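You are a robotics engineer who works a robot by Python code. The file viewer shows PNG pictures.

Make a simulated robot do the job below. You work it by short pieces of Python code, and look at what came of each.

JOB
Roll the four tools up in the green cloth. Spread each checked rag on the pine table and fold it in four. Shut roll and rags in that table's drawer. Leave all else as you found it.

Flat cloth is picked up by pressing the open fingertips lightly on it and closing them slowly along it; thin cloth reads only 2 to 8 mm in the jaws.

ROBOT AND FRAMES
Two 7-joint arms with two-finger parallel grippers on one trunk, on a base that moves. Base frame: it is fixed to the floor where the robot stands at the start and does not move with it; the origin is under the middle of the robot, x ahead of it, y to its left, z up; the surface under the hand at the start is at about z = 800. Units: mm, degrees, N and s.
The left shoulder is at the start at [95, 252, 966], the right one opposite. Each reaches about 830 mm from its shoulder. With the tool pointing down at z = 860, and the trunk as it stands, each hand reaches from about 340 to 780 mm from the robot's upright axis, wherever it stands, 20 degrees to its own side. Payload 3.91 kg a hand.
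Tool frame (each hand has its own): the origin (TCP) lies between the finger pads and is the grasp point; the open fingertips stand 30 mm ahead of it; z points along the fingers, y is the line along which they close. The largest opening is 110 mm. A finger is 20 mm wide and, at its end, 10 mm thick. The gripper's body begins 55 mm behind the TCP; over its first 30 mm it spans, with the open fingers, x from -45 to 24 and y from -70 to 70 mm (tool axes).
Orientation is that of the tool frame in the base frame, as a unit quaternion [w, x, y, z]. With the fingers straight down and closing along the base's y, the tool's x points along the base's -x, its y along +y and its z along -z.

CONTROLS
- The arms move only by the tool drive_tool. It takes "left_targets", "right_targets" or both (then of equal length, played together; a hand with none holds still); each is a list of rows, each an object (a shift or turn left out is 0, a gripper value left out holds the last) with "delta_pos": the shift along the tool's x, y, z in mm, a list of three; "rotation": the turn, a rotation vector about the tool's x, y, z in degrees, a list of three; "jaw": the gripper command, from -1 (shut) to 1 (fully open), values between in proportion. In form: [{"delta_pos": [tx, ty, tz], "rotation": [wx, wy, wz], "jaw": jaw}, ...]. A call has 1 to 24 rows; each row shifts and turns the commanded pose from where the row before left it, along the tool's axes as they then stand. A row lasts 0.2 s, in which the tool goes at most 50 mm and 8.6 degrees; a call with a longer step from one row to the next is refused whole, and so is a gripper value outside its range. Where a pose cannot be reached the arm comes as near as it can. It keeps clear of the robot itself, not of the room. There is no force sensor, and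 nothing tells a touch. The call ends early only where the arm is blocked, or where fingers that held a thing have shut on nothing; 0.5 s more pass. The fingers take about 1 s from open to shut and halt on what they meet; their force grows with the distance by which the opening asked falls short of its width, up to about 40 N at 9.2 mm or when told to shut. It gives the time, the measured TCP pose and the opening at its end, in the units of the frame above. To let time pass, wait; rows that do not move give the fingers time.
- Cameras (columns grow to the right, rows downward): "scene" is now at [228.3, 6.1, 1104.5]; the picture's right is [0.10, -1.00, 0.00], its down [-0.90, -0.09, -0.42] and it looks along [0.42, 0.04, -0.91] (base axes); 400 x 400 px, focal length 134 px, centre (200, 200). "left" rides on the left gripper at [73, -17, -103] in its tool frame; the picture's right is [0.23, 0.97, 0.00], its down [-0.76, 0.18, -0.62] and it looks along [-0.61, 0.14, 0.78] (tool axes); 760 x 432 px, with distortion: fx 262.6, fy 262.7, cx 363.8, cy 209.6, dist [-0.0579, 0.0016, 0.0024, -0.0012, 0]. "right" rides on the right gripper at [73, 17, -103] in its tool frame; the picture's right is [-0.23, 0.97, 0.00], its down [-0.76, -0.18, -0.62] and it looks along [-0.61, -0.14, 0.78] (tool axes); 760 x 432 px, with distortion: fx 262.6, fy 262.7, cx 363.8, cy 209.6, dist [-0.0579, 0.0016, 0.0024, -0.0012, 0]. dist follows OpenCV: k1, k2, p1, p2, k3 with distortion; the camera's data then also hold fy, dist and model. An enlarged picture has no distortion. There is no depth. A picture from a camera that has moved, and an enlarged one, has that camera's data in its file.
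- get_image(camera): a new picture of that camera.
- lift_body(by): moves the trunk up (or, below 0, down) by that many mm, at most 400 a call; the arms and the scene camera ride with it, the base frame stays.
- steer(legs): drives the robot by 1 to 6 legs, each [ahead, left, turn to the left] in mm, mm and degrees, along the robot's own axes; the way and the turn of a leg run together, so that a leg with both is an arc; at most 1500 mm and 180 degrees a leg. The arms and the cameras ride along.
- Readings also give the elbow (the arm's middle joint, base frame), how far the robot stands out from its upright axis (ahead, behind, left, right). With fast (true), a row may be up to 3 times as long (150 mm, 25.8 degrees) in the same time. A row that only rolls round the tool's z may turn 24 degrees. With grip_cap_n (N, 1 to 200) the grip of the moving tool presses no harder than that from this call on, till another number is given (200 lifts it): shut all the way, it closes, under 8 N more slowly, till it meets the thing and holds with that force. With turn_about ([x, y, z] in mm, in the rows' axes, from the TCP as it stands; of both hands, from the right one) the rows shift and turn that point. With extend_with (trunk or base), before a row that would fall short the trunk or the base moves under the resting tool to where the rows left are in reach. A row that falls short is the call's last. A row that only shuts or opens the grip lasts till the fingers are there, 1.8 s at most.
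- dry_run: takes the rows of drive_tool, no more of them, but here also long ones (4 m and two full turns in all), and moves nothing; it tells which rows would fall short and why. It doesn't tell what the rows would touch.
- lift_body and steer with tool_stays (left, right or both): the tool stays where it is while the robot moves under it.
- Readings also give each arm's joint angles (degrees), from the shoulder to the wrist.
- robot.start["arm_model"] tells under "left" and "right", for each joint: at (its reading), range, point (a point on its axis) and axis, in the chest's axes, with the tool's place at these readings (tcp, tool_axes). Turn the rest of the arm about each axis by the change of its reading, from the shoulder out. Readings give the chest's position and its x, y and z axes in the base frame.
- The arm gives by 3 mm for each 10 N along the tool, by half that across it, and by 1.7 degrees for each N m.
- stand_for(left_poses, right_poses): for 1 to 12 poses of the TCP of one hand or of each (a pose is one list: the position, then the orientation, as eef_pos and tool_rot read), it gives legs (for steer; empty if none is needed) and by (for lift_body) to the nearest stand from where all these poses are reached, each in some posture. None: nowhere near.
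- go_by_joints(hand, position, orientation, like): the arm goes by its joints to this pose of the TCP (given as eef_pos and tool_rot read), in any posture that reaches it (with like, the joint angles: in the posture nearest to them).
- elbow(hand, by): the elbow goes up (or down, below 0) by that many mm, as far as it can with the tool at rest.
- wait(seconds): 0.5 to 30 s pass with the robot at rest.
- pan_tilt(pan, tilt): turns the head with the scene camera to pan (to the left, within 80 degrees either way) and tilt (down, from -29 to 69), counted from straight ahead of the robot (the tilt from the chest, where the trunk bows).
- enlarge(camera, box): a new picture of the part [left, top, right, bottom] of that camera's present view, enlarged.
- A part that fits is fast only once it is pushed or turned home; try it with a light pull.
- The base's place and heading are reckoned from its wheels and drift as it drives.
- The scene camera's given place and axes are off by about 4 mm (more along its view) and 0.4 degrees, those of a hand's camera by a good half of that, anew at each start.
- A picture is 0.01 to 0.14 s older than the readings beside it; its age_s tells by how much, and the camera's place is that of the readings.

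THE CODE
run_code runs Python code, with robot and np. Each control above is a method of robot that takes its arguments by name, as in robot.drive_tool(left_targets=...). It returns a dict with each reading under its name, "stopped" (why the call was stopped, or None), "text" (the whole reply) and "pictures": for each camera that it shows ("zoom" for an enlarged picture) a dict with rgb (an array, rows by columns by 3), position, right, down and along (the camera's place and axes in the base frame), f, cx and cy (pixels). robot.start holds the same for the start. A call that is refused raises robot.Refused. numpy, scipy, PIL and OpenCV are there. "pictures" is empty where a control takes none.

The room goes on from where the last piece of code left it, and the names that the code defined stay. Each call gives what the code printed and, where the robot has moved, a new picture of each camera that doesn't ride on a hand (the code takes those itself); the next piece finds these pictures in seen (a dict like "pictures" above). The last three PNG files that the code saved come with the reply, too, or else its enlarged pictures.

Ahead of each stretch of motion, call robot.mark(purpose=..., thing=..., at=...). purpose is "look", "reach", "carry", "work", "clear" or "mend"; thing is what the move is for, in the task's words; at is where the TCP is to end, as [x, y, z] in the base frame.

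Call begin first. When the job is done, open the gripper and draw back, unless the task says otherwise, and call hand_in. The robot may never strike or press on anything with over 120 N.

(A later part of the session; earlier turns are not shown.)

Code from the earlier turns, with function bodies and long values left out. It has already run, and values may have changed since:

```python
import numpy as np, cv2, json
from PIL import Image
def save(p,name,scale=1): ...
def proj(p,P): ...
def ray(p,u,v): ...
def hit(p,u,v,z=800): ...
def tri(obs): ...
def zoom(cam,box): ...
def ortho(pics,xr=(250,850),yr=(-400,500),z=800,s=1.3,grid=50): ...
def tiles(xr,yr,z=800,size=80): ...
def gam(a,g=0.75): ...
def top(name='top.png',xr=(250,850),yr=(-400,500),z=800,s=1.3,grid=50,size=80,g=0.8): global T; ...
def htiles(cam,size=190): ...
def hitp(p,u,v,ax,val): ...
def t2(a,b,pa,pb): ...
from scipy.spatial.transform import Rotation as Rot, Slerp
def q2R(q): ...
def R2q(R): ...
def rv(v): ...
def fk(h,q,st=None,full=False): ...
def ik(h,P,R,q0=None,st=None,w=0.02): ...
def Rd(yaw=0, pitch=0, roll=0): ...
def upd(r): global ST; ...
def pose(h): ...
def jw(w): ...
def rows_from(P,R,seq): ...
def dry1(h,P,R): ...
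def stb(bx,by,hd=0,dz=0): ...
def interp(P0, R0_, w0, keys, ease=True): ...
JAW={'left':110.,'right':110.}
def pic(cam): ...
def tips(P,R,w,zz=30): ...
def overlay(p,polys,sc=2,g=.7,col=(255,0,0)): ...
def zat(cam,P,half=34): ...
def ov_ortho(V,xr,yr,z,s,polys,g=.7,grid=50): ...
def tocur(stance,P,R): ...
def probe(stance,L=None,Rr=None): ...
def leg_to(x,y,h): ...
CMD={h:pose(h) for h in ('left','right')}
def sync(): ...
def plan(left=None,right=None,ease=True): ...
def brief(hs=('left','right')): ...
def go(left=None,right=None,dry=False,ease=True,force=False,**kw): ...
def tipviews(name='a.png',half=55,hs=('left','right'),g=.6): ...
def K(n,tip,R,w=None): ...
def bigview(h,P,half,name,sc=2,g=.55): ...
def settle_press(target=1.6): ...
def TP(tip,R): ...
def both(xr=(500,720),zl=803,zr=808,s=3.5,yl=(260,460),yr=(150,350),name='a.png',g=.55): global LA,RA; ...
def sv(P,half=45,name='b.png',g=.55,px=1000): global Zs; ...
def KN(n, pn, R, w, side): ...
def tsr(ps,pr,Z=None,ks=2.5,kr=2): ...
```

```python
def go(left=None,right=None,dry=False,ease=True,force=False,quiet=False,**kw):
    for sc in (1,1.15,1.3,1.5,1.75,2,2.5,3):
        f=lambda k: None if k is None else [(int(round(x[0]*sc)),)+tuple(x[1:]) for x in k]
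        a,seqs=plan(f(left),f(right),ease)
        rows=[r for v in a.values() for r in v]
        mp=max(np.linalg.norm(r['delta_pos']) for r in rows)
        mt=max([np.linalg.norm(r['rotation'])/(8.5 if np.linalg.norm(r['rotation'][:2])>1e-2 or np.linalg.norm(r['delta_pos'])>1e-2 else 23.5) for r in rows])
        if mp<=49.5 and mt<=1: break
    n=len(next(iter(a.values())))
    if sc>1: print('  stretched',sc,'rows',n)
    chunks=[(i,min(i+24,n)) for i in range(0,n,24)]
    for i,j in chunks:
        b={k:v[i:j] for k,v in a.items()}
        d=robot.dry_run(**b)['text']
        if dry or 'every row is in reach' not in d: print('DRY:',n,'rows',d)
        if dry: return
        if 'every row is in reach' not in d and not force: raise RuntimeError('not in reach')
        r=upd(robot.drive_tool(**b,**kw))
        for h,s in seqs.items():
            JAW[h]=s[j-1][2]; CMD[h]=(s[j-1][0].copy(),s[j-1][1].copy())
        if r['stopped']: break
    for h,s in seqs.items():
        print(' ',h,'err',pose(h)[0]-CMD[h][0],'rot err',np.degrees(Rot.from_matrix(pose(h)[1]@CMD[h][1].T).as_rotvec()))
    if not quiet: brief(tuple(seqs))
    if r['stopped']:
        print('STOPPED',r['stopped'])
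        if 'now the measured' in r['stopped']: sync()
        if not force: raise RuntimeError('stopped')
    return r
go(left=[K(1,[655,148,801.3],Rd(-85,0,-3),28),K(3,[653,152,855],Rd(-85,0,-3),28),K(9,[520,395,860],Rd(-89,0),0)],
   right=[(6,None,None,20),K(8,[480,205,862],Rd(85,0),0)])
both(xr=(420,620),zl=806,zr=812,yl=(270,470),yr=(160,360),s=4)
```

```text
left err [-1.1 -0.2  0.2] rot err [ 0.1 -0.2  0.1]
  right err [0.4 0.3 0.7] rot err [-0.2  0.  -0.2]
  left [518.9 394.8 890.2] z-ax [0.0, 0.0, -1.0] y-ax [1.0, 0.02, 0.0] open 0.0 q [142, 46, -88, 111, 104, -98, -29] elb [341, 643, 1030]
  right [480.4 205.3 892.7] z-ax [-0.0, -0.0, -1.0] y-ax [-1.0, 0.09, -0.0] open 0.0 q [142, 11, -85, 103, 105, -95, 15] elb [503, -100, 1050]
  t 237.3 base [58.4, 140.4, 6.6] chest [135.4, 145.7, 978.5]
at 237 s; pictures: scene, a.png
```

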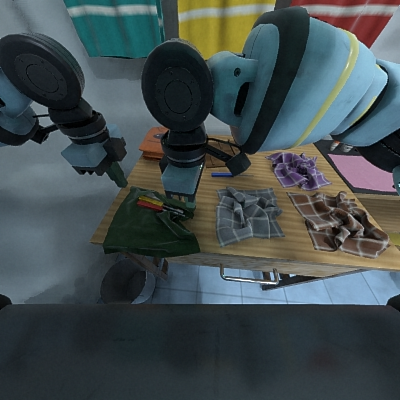

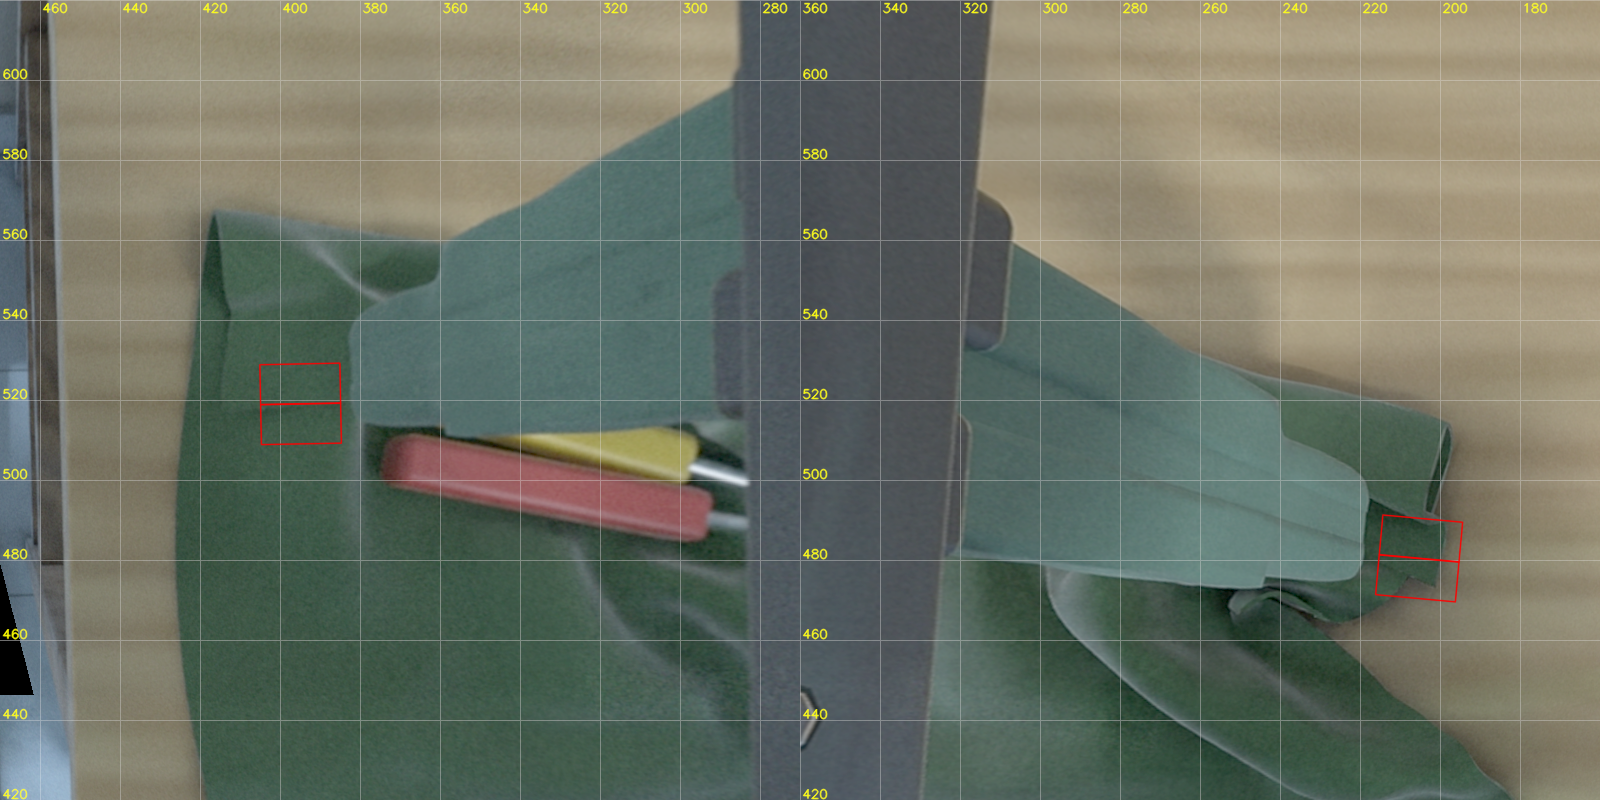

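```python
robot.mark(purpose='mend',thing='sweep the flap of the green cloth open',at=[640,400,834])
go(left=[K(4,[522,400,805],Rd(-89,0)),K(2,[540,400,804.5],Rd(-89,0)),K(8,[640,400,802.5],Rd(-89,0)),K(3,[640,398,850],Rd(-89,0))],
   right=[K(4,[478,210,811],Rd(85,0)),K(2,[496,210,810.5],Rd(85,0)),K(8,[605,208,808],Rd(88,0)),K(3,[605,208,856],Rd(91,0))])
T=top('a.png',xr=(370,760),yr=(140,470),z=802,s=2.6,grid=20,g=.6)
sv([540,310,810],55)
```

```text
left err [-0.5 -0.8  0.3] rot err [ 0.1 -0.1  0.1]
  right err [-0.3  0.2  1.1] rot err [ 0.2  0.  -0. ]
  left [639.5 397.2 880.3] z-ax [0.0, 0.0, -1.0] y-ax [1.0, 0.02, 0.0] open 0.0 q [138, 32, -90, 81, 98, -98, -46] elb [396, 581, 1026]
  right [604.7 208.2 887.1] z-ax [-0.0, 0.0, -1.0] y-ax [-1.0, -0.02, -0.0] open 0.0 q [138, 8, -87, 77, 100, -97, -14] elb [506, -82, 1035]
  t 241.0 base [58.4, 140.5, 6.6] chest [134.6, 145.6, 981.4]
at 241 s; pictures: scene, a.png, b.png
```

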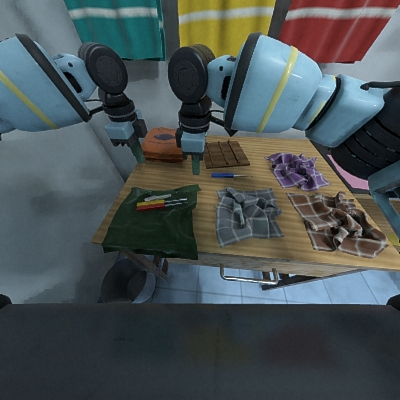

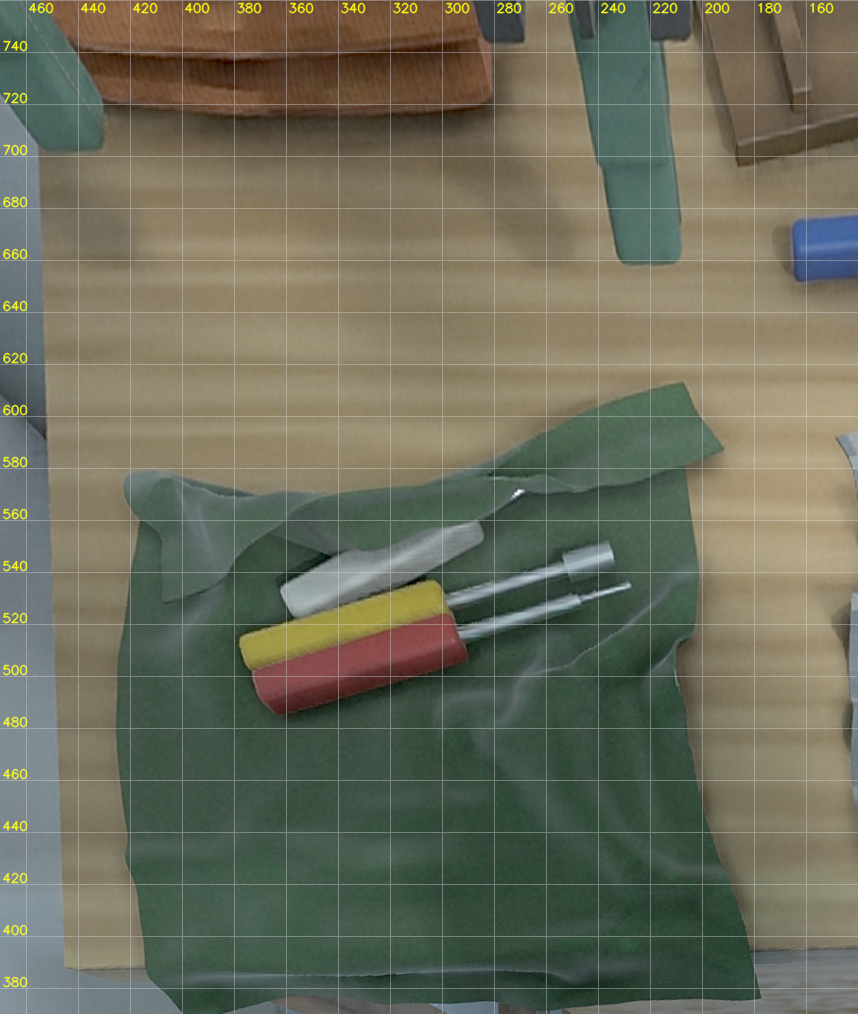

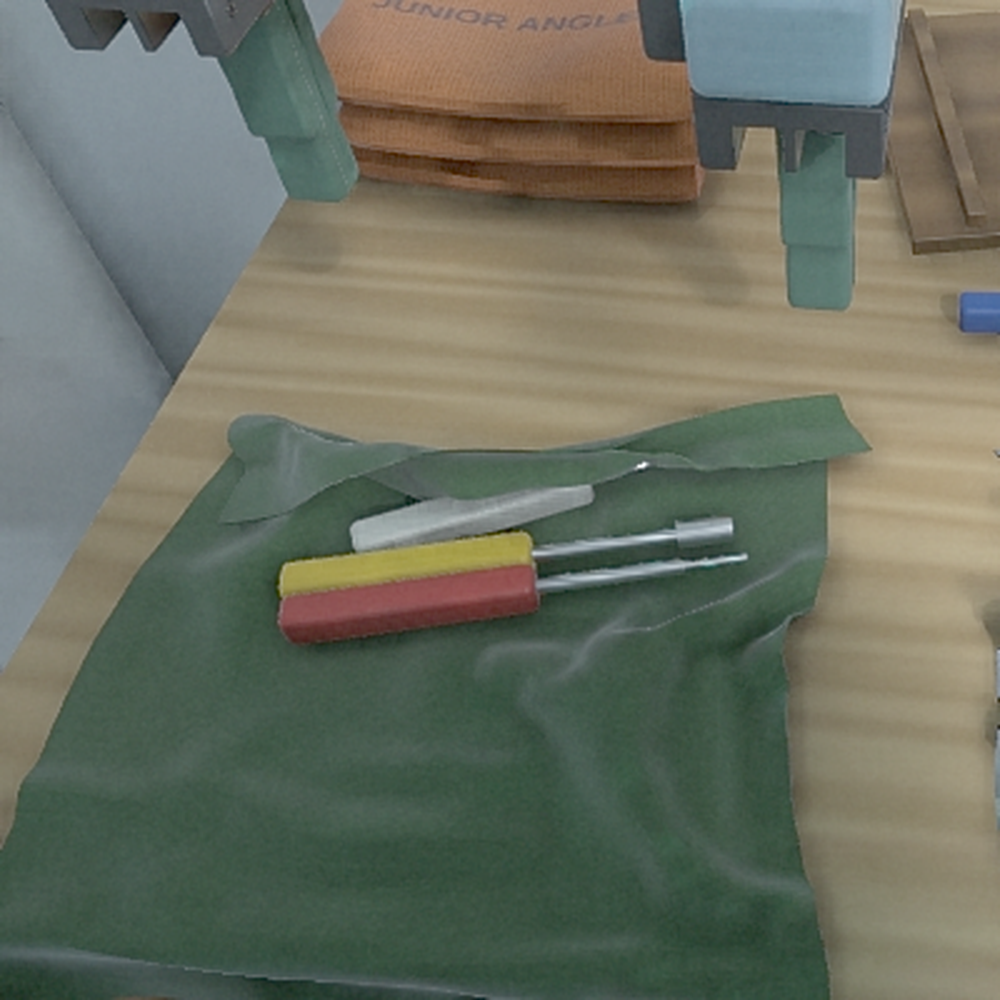

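```python
ZR=bigview('right',[562,270,812],55,'r.png',2)
ZL=bigview('left',[548,350,810],55,'l.png',2)
sv([555,310,810],26)
```

```text
at 241 s; pictures: r.png, l.png, b.png
```

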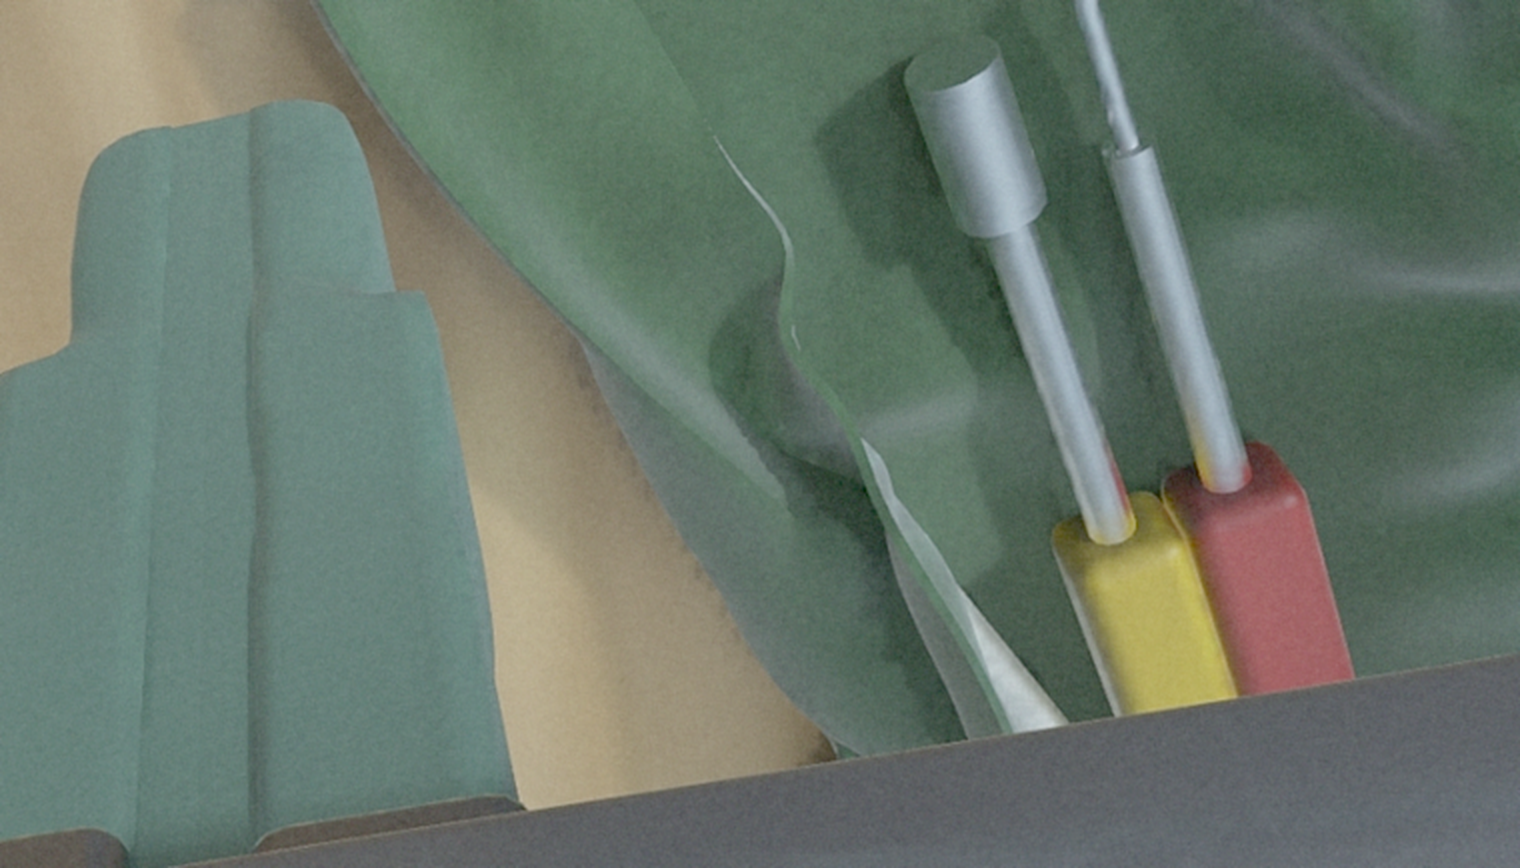

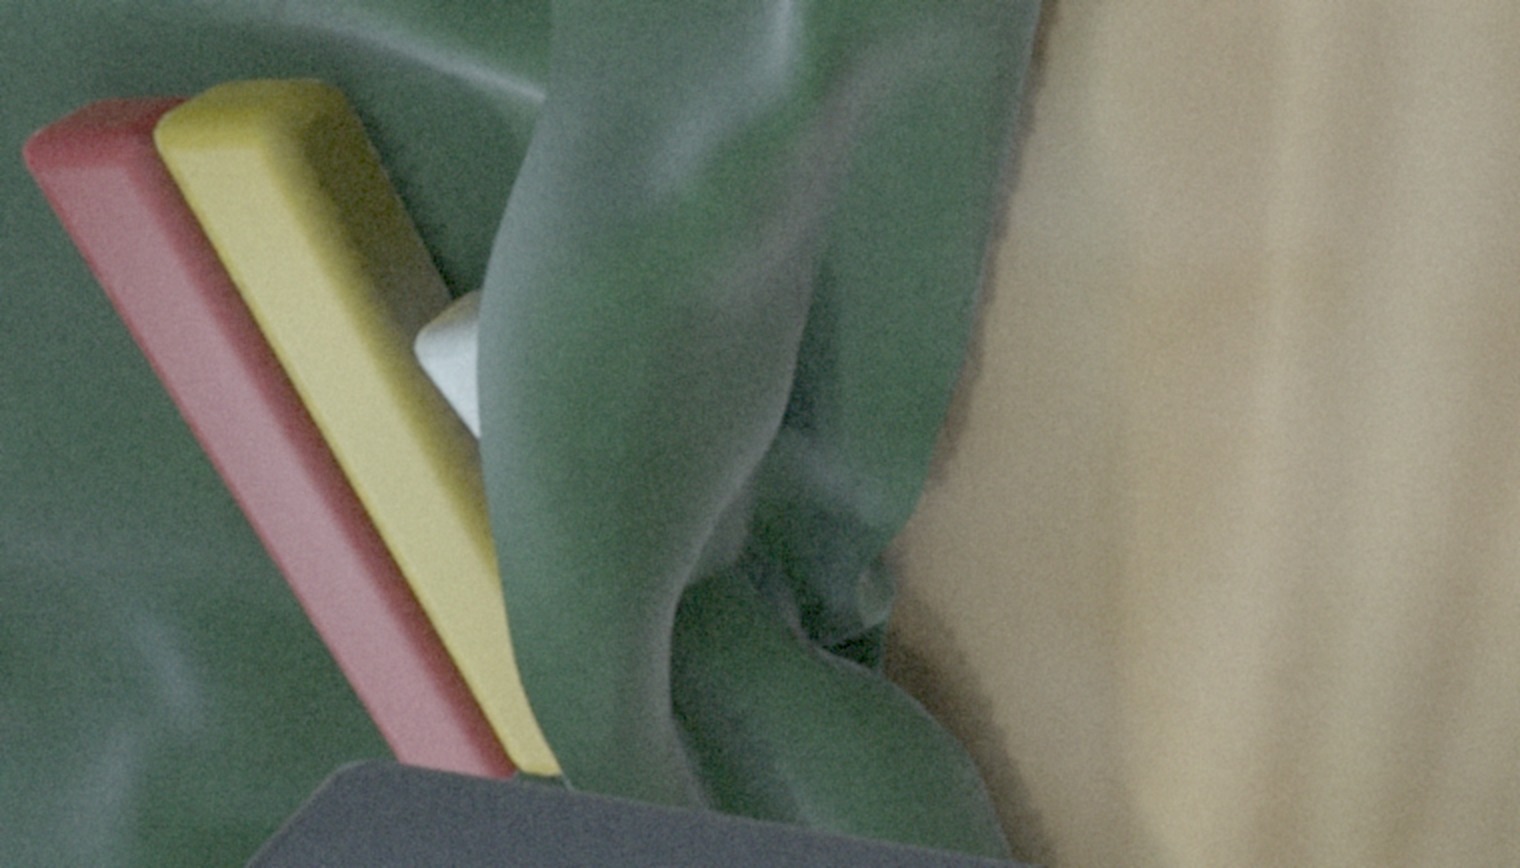

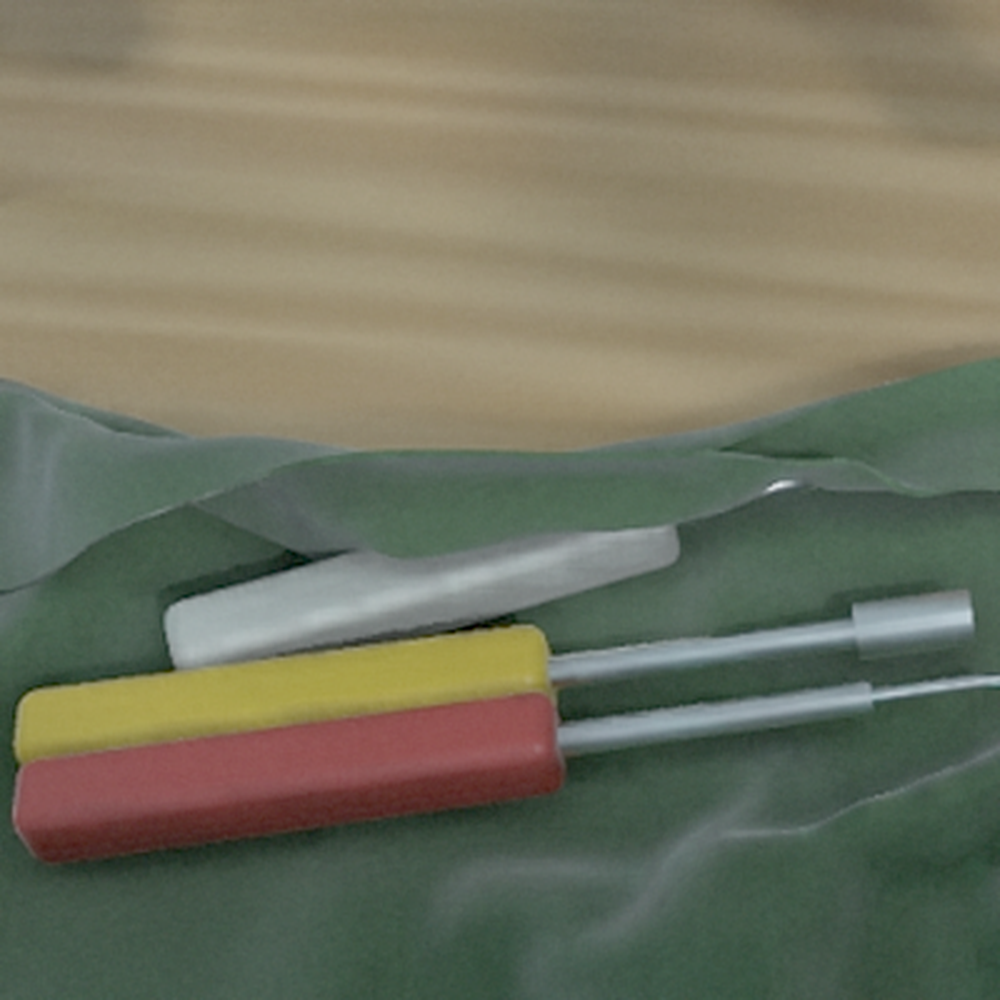

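```python
both(xr=(480,640),zl=801,zr=808,yl=(310,460),yr=(160,310),s=5,g=.6)
```

```text
at 241 s; pictures: a.png
```

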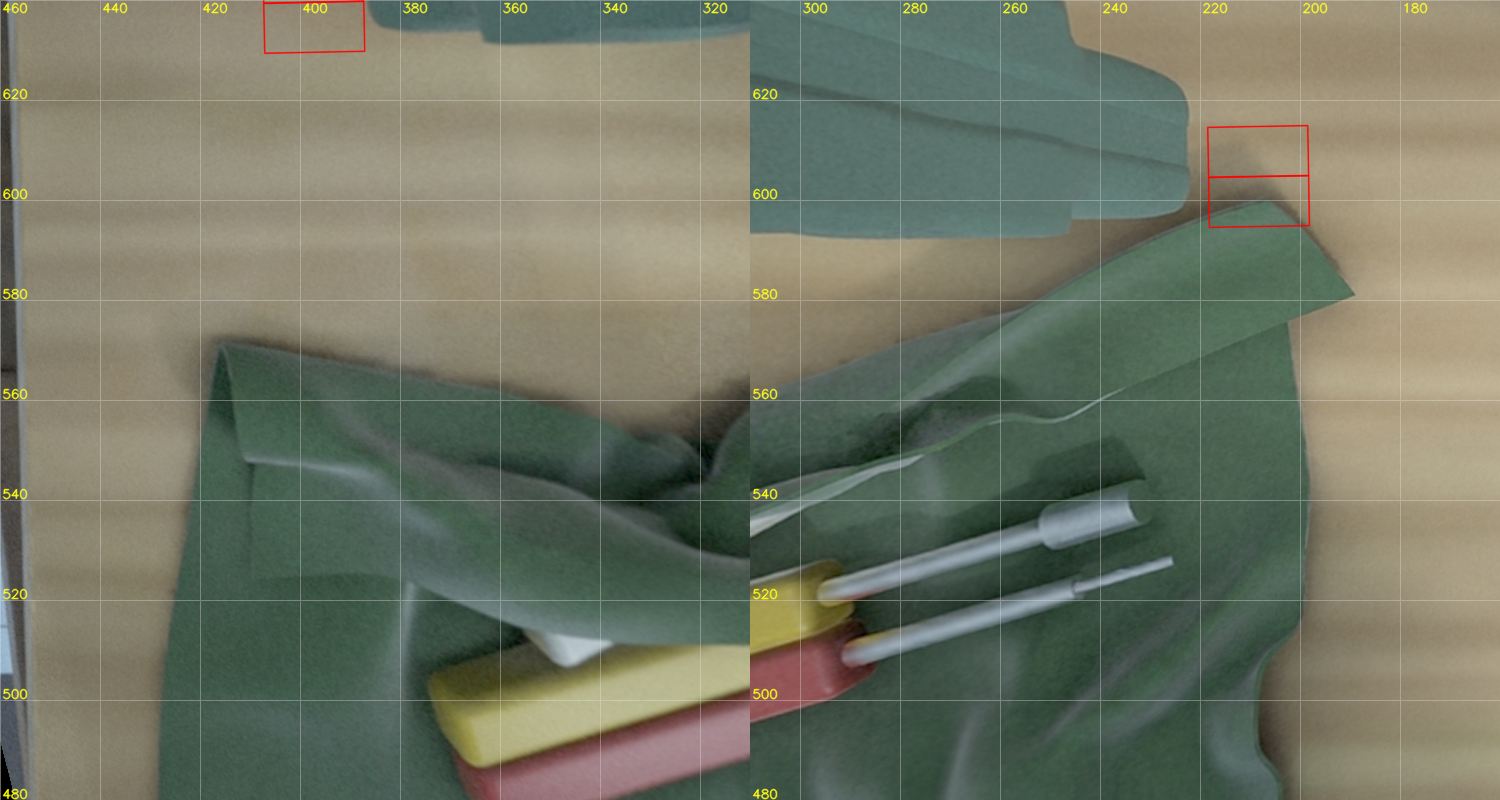

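```python
RL=Rd(-89,6); RR=rv([0,0,22])@Rd(91,6); sd=rv([0,0,22])@np.array([1,0,0.])
go(left=[KN(5,[521,398,835],RL,26,[1,0,0]),KN(3,[521,398,799.5],RL,26,[1,0,0]),KN(5,[521,398,799.2],RL,0,[1,0,0])],
   right=[KN(5,[572,201,840],RR,23,sd),KN(3,[572,201,804.5],RR,23,sd),KN(5,[572,201,804.2],RR,0,sd)],grip_cap_n=12)
tipviews('a0.png',half=60)
go(left=[K(4,[540,400,842],Rd(-89,0))],right=[K(4,[580,203,840],Rd(102,0))])
tipviews(half=100); sv([555,310,820],50)
```

```text
left err [-0.8 -1.   0.9] rot err [-0.  -0.1  0.1]
  right err [-0.1 -0.1  1. ] rot err [ 0.1 -0.2  0.3]
  left [518.6 397.  830.1] z-ax [0.11, -0.0, -0.99] y-ax [0.99, 0.02, 0.11] open 2.0 q [136, 50, -90, 119, 92, -90, -26] elb [332, 657, 1000]
  right [570.4 200.3 835.2] z-ax [0.1, 0.04, -0.99] y-ax [-0.91, -0.39, -0.11] open 2.4 q [135, 13, -89, 95, 92, -90, -25] elb [511, -113, 1008]
  t 244.0 base [58.4, 140.5, 6.6] chest [135.5, 145.8, 977.6]
  left err [-0.6 -1.1  1.1] rot err [ 0.  -0.2 -0. ]
  right err [-0.5  0.4  0.8] rot err [ 0.  -0.2  0.1]
  left [539.4 398.9 873.1] z-ax [0.0, 0.0, -1.0] y-ax [1.0, 0.02, 0.0] open 2.0 q [140, 45, -89, 108, 102, -97, -32] elb [349, 638, 1022]
  right [579.5 203.4 870.8] z-ax [0.0, 0.0, -1.0] y-ax [-0.98, -0.21, -0.0] open 2.7 q [138, 10, -87, 85, 100, -95, -20] elb [508, -95, 1027]
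  t 245.5 base [58.4, 140.4, 6.6] chest [135.5, 145.7, 977.4]
at 246 s; pictures: scene, a0.png, a.png, b.png
```

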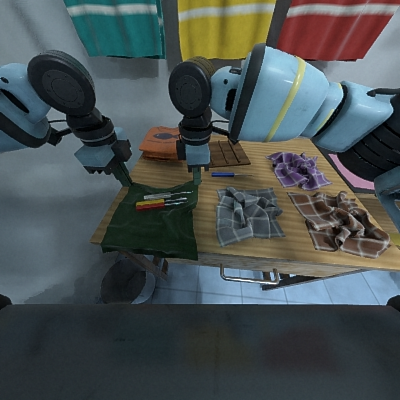

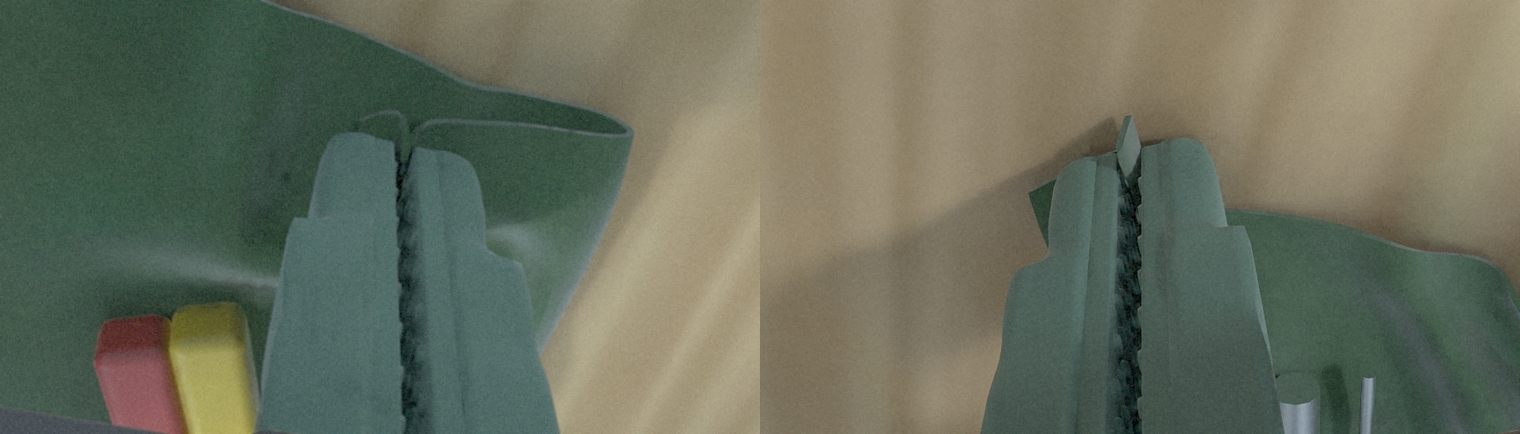

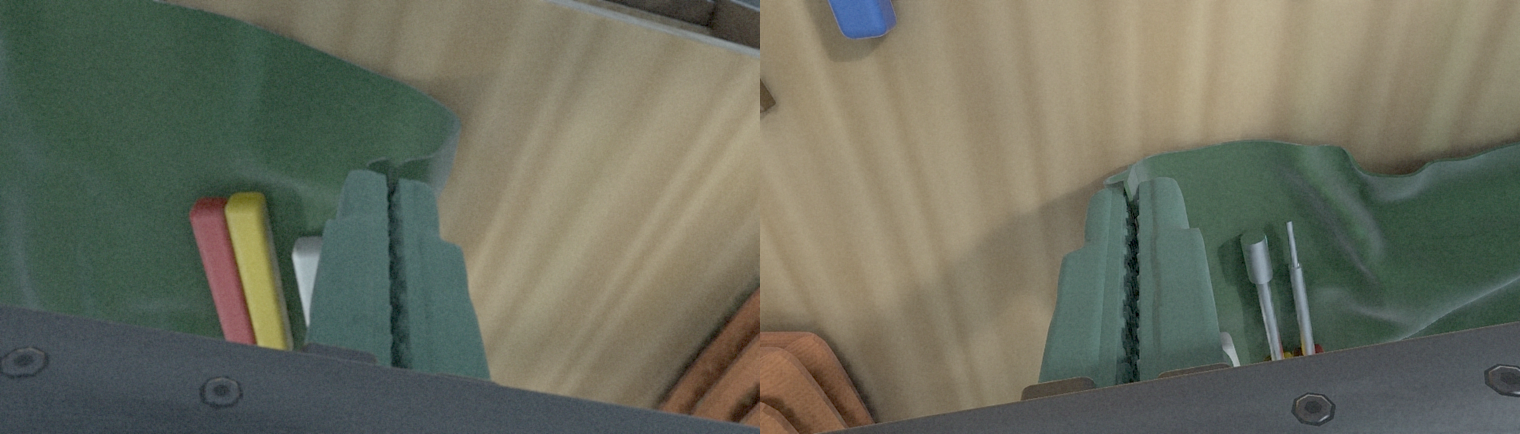

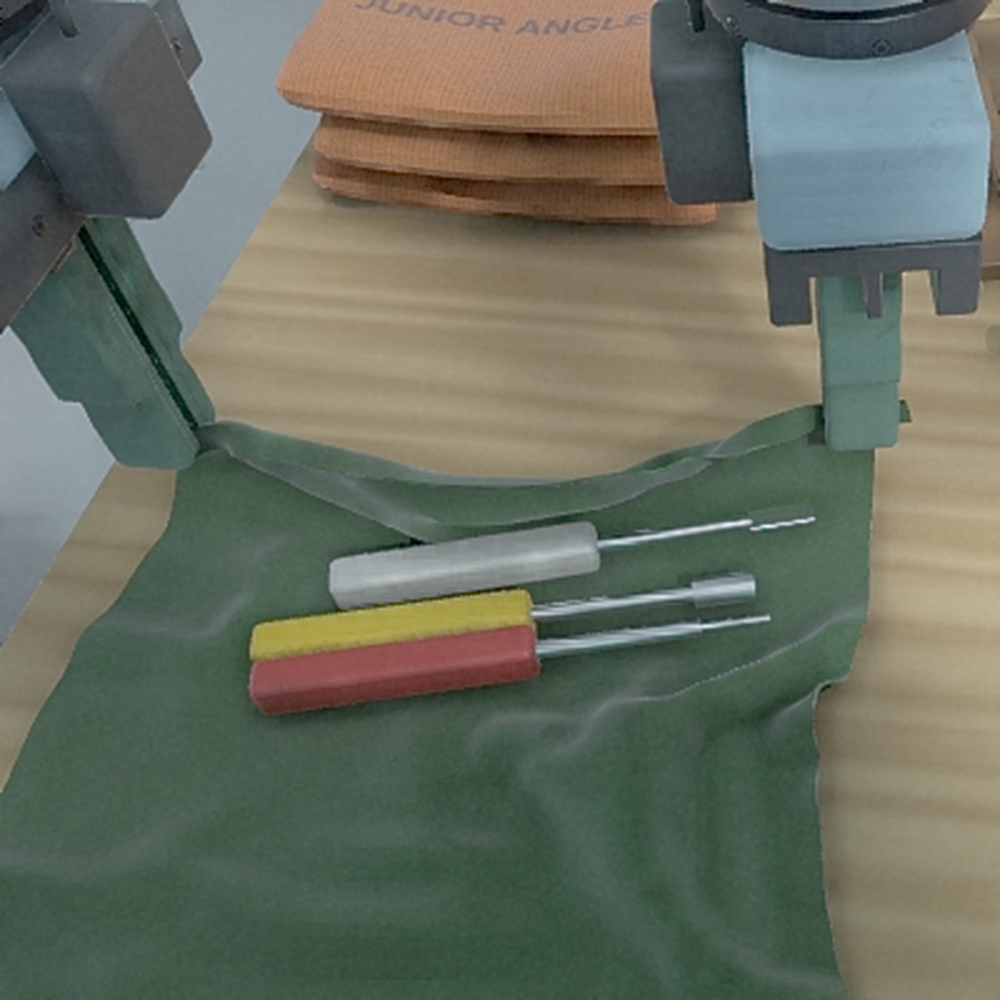

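```python
go(left=[K(5,[598,412,846],Rd(-89,0)),K(8,[668,418,818],Rd(-89,0))],right=[K(5,[615,200,846],Rd(95,0)),K(8,[672,199,823],Rd(91,0))])
sv([555,310,810],65)
T=top('a.png',xr=(370,760),yr=(140,470),z=802,s=2.6,grid=20,g=.6)
```

```text
left err [-0.7 -1.4  0.3] rot err [-0.1 -0.1 -0. ]
  right err [-0.5  1.   0.4] rot err [ 0.4 -0.4  0.1]
  left [667.3 416.6 848.3] z-ax [0.0, -0.0, -1.0] y-ax [1.0, 0.02, 0.0] open 2.0 q [135, 31, -90, 73, 95, -95, -53] elb [403, 574, 1007]
  right [671.5 200.  853.4] z-ax [0.01, 0.01, -1.0] y-ax [-1.0, -0.02, -0.01] open 2.7 q [135, 4, -88, 61, 95, -95, -28] elb [508, -62, 1012]
  t 248.5 base [58.4, 140.5, 6.6] chest [134.8, 145.8, 981.2]
at 249 s; pictures: scene, b.png, a.png
```

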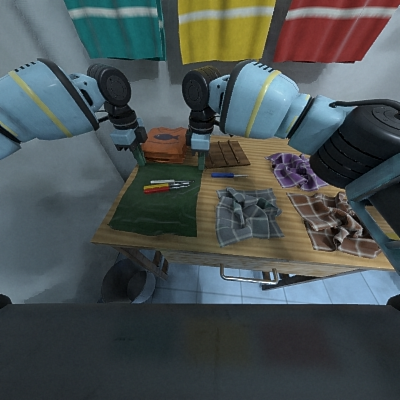

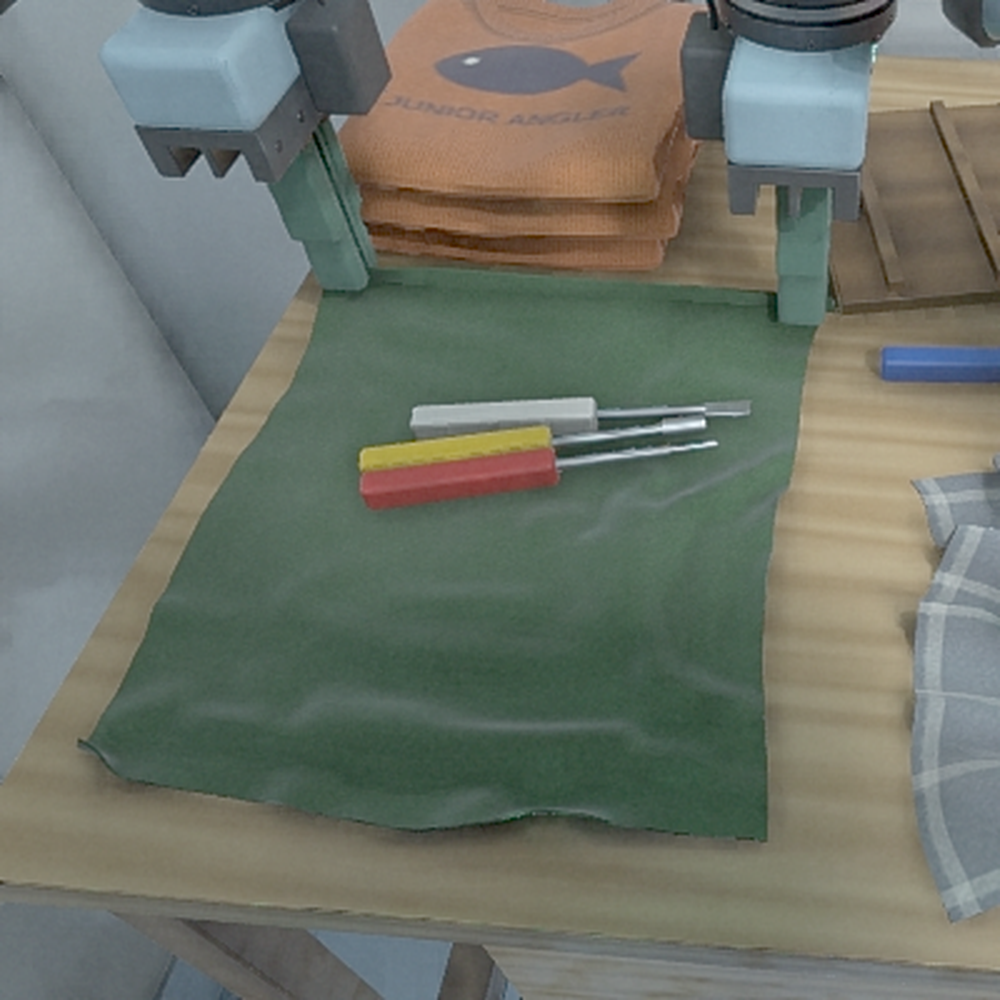

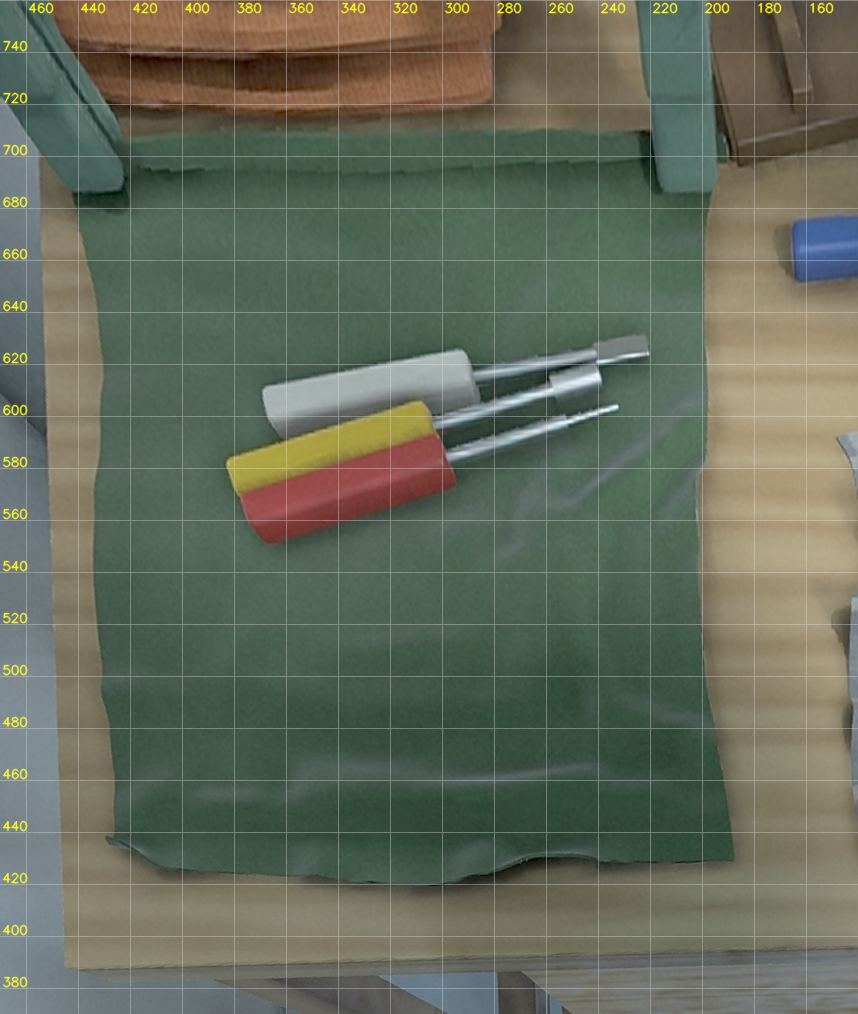

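```python
print(pose('left'),pose('right'),JAW)
```

```text
(array([667.3, 416.6, 848.3]), array([[-0.,  1.,  0.],
       [ 1.,  0., -0.],
       [-0.,  0., -1.]])) (array([671.5, 200. , 853.4]), array([[ 0., -1.,  0.],
       [-1., -0.,  0.],
       [-0., -0., -1.]])) {'left': 0.0, 'right': 0.0}
at 249 s; pictures: none, as the robot has not moved
```

```python
top('a.png',xr=(380,760),yr=(60,480),z=803,s=2.6,grid=20,size=60,g=.6)
both(xr=(480,720),zl=812,zr=816,s=3,yl=(220,460),yr=(130,370),name='b.png')
Image.fromarray(gam(pic('scene')['rgb'],.7)).resize((1000,1000),Image.LANCZOS).save('c.png')
brief()
```

```text
left [667.3 416.6 848.3] z-ax [0.0, -0.0, -1.0] y-ax [1.0, 0.02, 0.0] open 2.0 q [135, 31, -90, 73, 95, -95, -53] elb [403, 574, 1007]
  right [671.5 200.  853.4] z-ax [0.01, 0.01, -1.0] y-ax [-1.0, -0.02, -0.01] open 2.7 q [135, 4, -88, 61, 95, -95, -28] elb [508, -62, 1012]
  t 248.5 base [58.4, 140.5, 6.6] chest [134.8, 145.8, 981.2]
at 249 s; pictures: a.png, b.png, c.png
```

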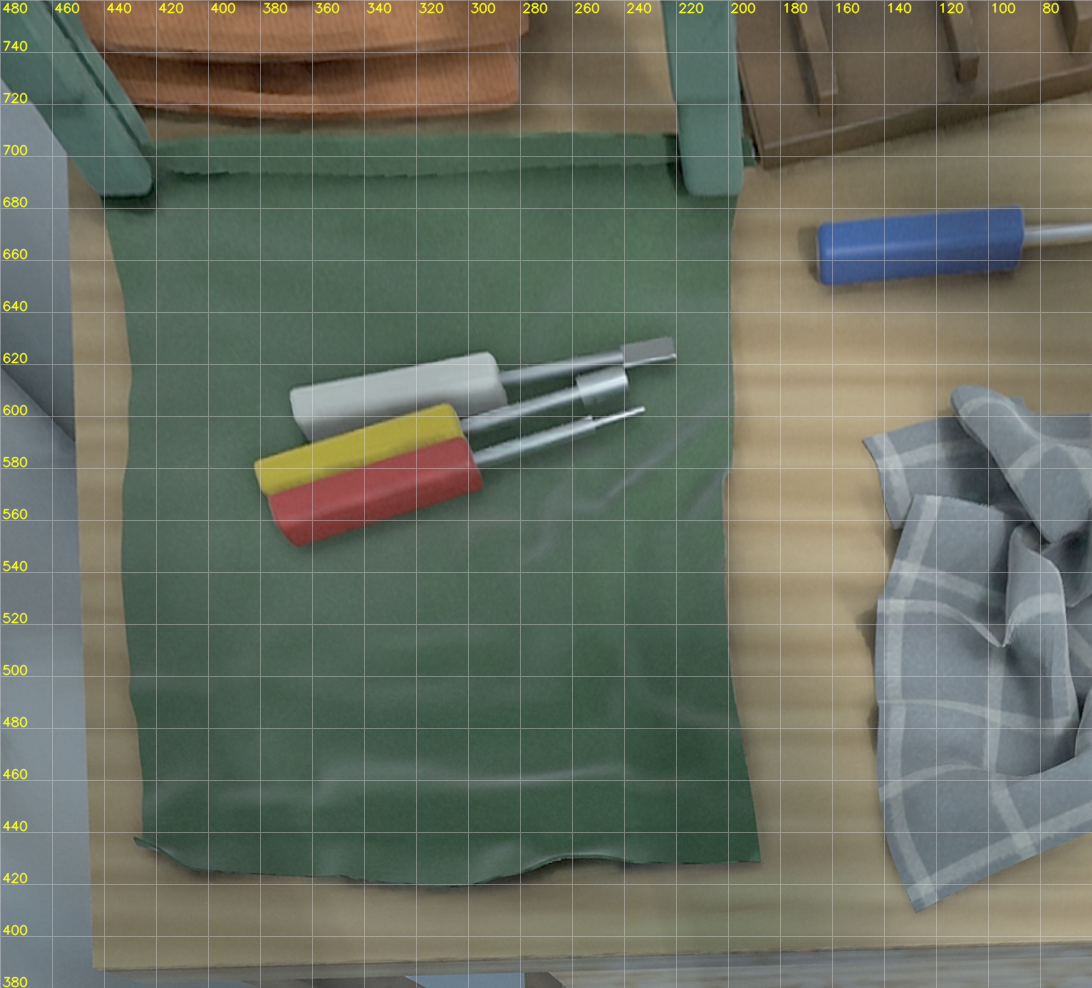

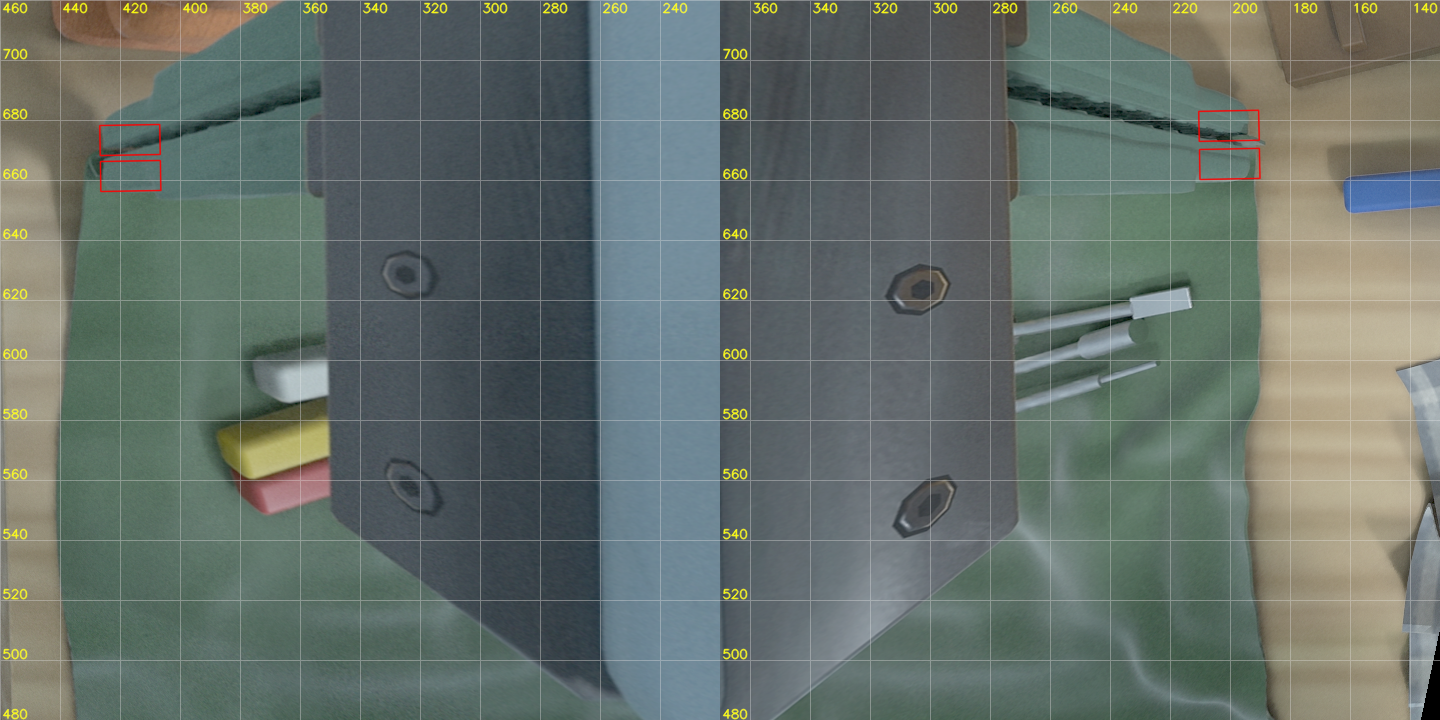

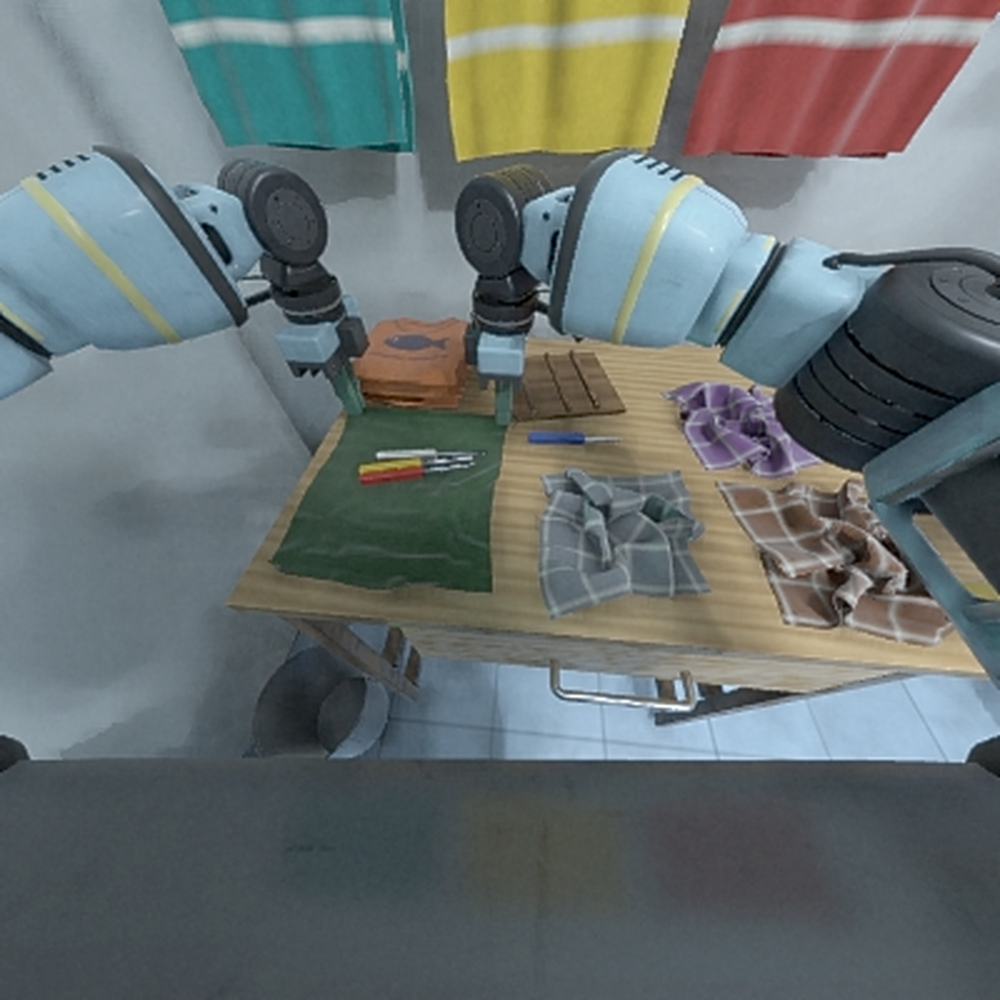

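```python
top('a.png',xr=(520,720),yr=(10,410),z=814,s=3.6,grid=20,size=40,g=.6)
both(xr=(540,700),zl=812,zr=811,s=4,yl=(320,460),yr=(40,290),name='b.png')
print(pic('scene')['position'])
for y in (310,320,330):
    P,R=pose('right')
    print(y,robot.dry_run(right_targets=rows_from(P,R,[(np.array([660,220,880.]),Rd(91),None),(np.array([585,y,860.]),Rd(103),None),(np.array([585,y,836.]),Rd(103),None),(np.array([575,y+15,840.]),Rd(91),None),(np.array([575,y+15,852.]),Rd(91),None)]))['text'])
```

```text
[ 297.6  164.2 1123.2]
310 right hand would fall short: row 4, 5 (row 4: the arm would meet the robot's body; short by 8.0 mm and 5.0 degrees; the last pose is in reach with the trunk moved by 50.0 mm; with extend_with the robot looks for a place from which the rows are in reach)
320 right hand would fall short: row 2, 4, 5 (row 2: the arm would meet the robot's body; short by 17.0 mm and 2.0 degrees; no clear posture reaches the last pose from here; it does with the base 100.0 mm ahead and 0.0 to the left; it does with the tool turned by [0.0, -15.0, 0.0] degrees about the base axes; with extend_with the robot looks for a place from which the rows are in reach)
330 right hand would fall short: row 2, 3, 4, 5 (row 2: the arm would meet the robot's body; short by 34.0 mm and 3.0 degrees; no clear posture reaches the last pose from here; it does with the base 100.0 mm ahead and 0.0 to the left; it does with the tool turned by [15.0, 0.0, 0.0] degrees about the base axes; with extend_with the robot looks for a place from which the rows are in reach)
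at 249 s; pictures: scene, a.png, b.png
```

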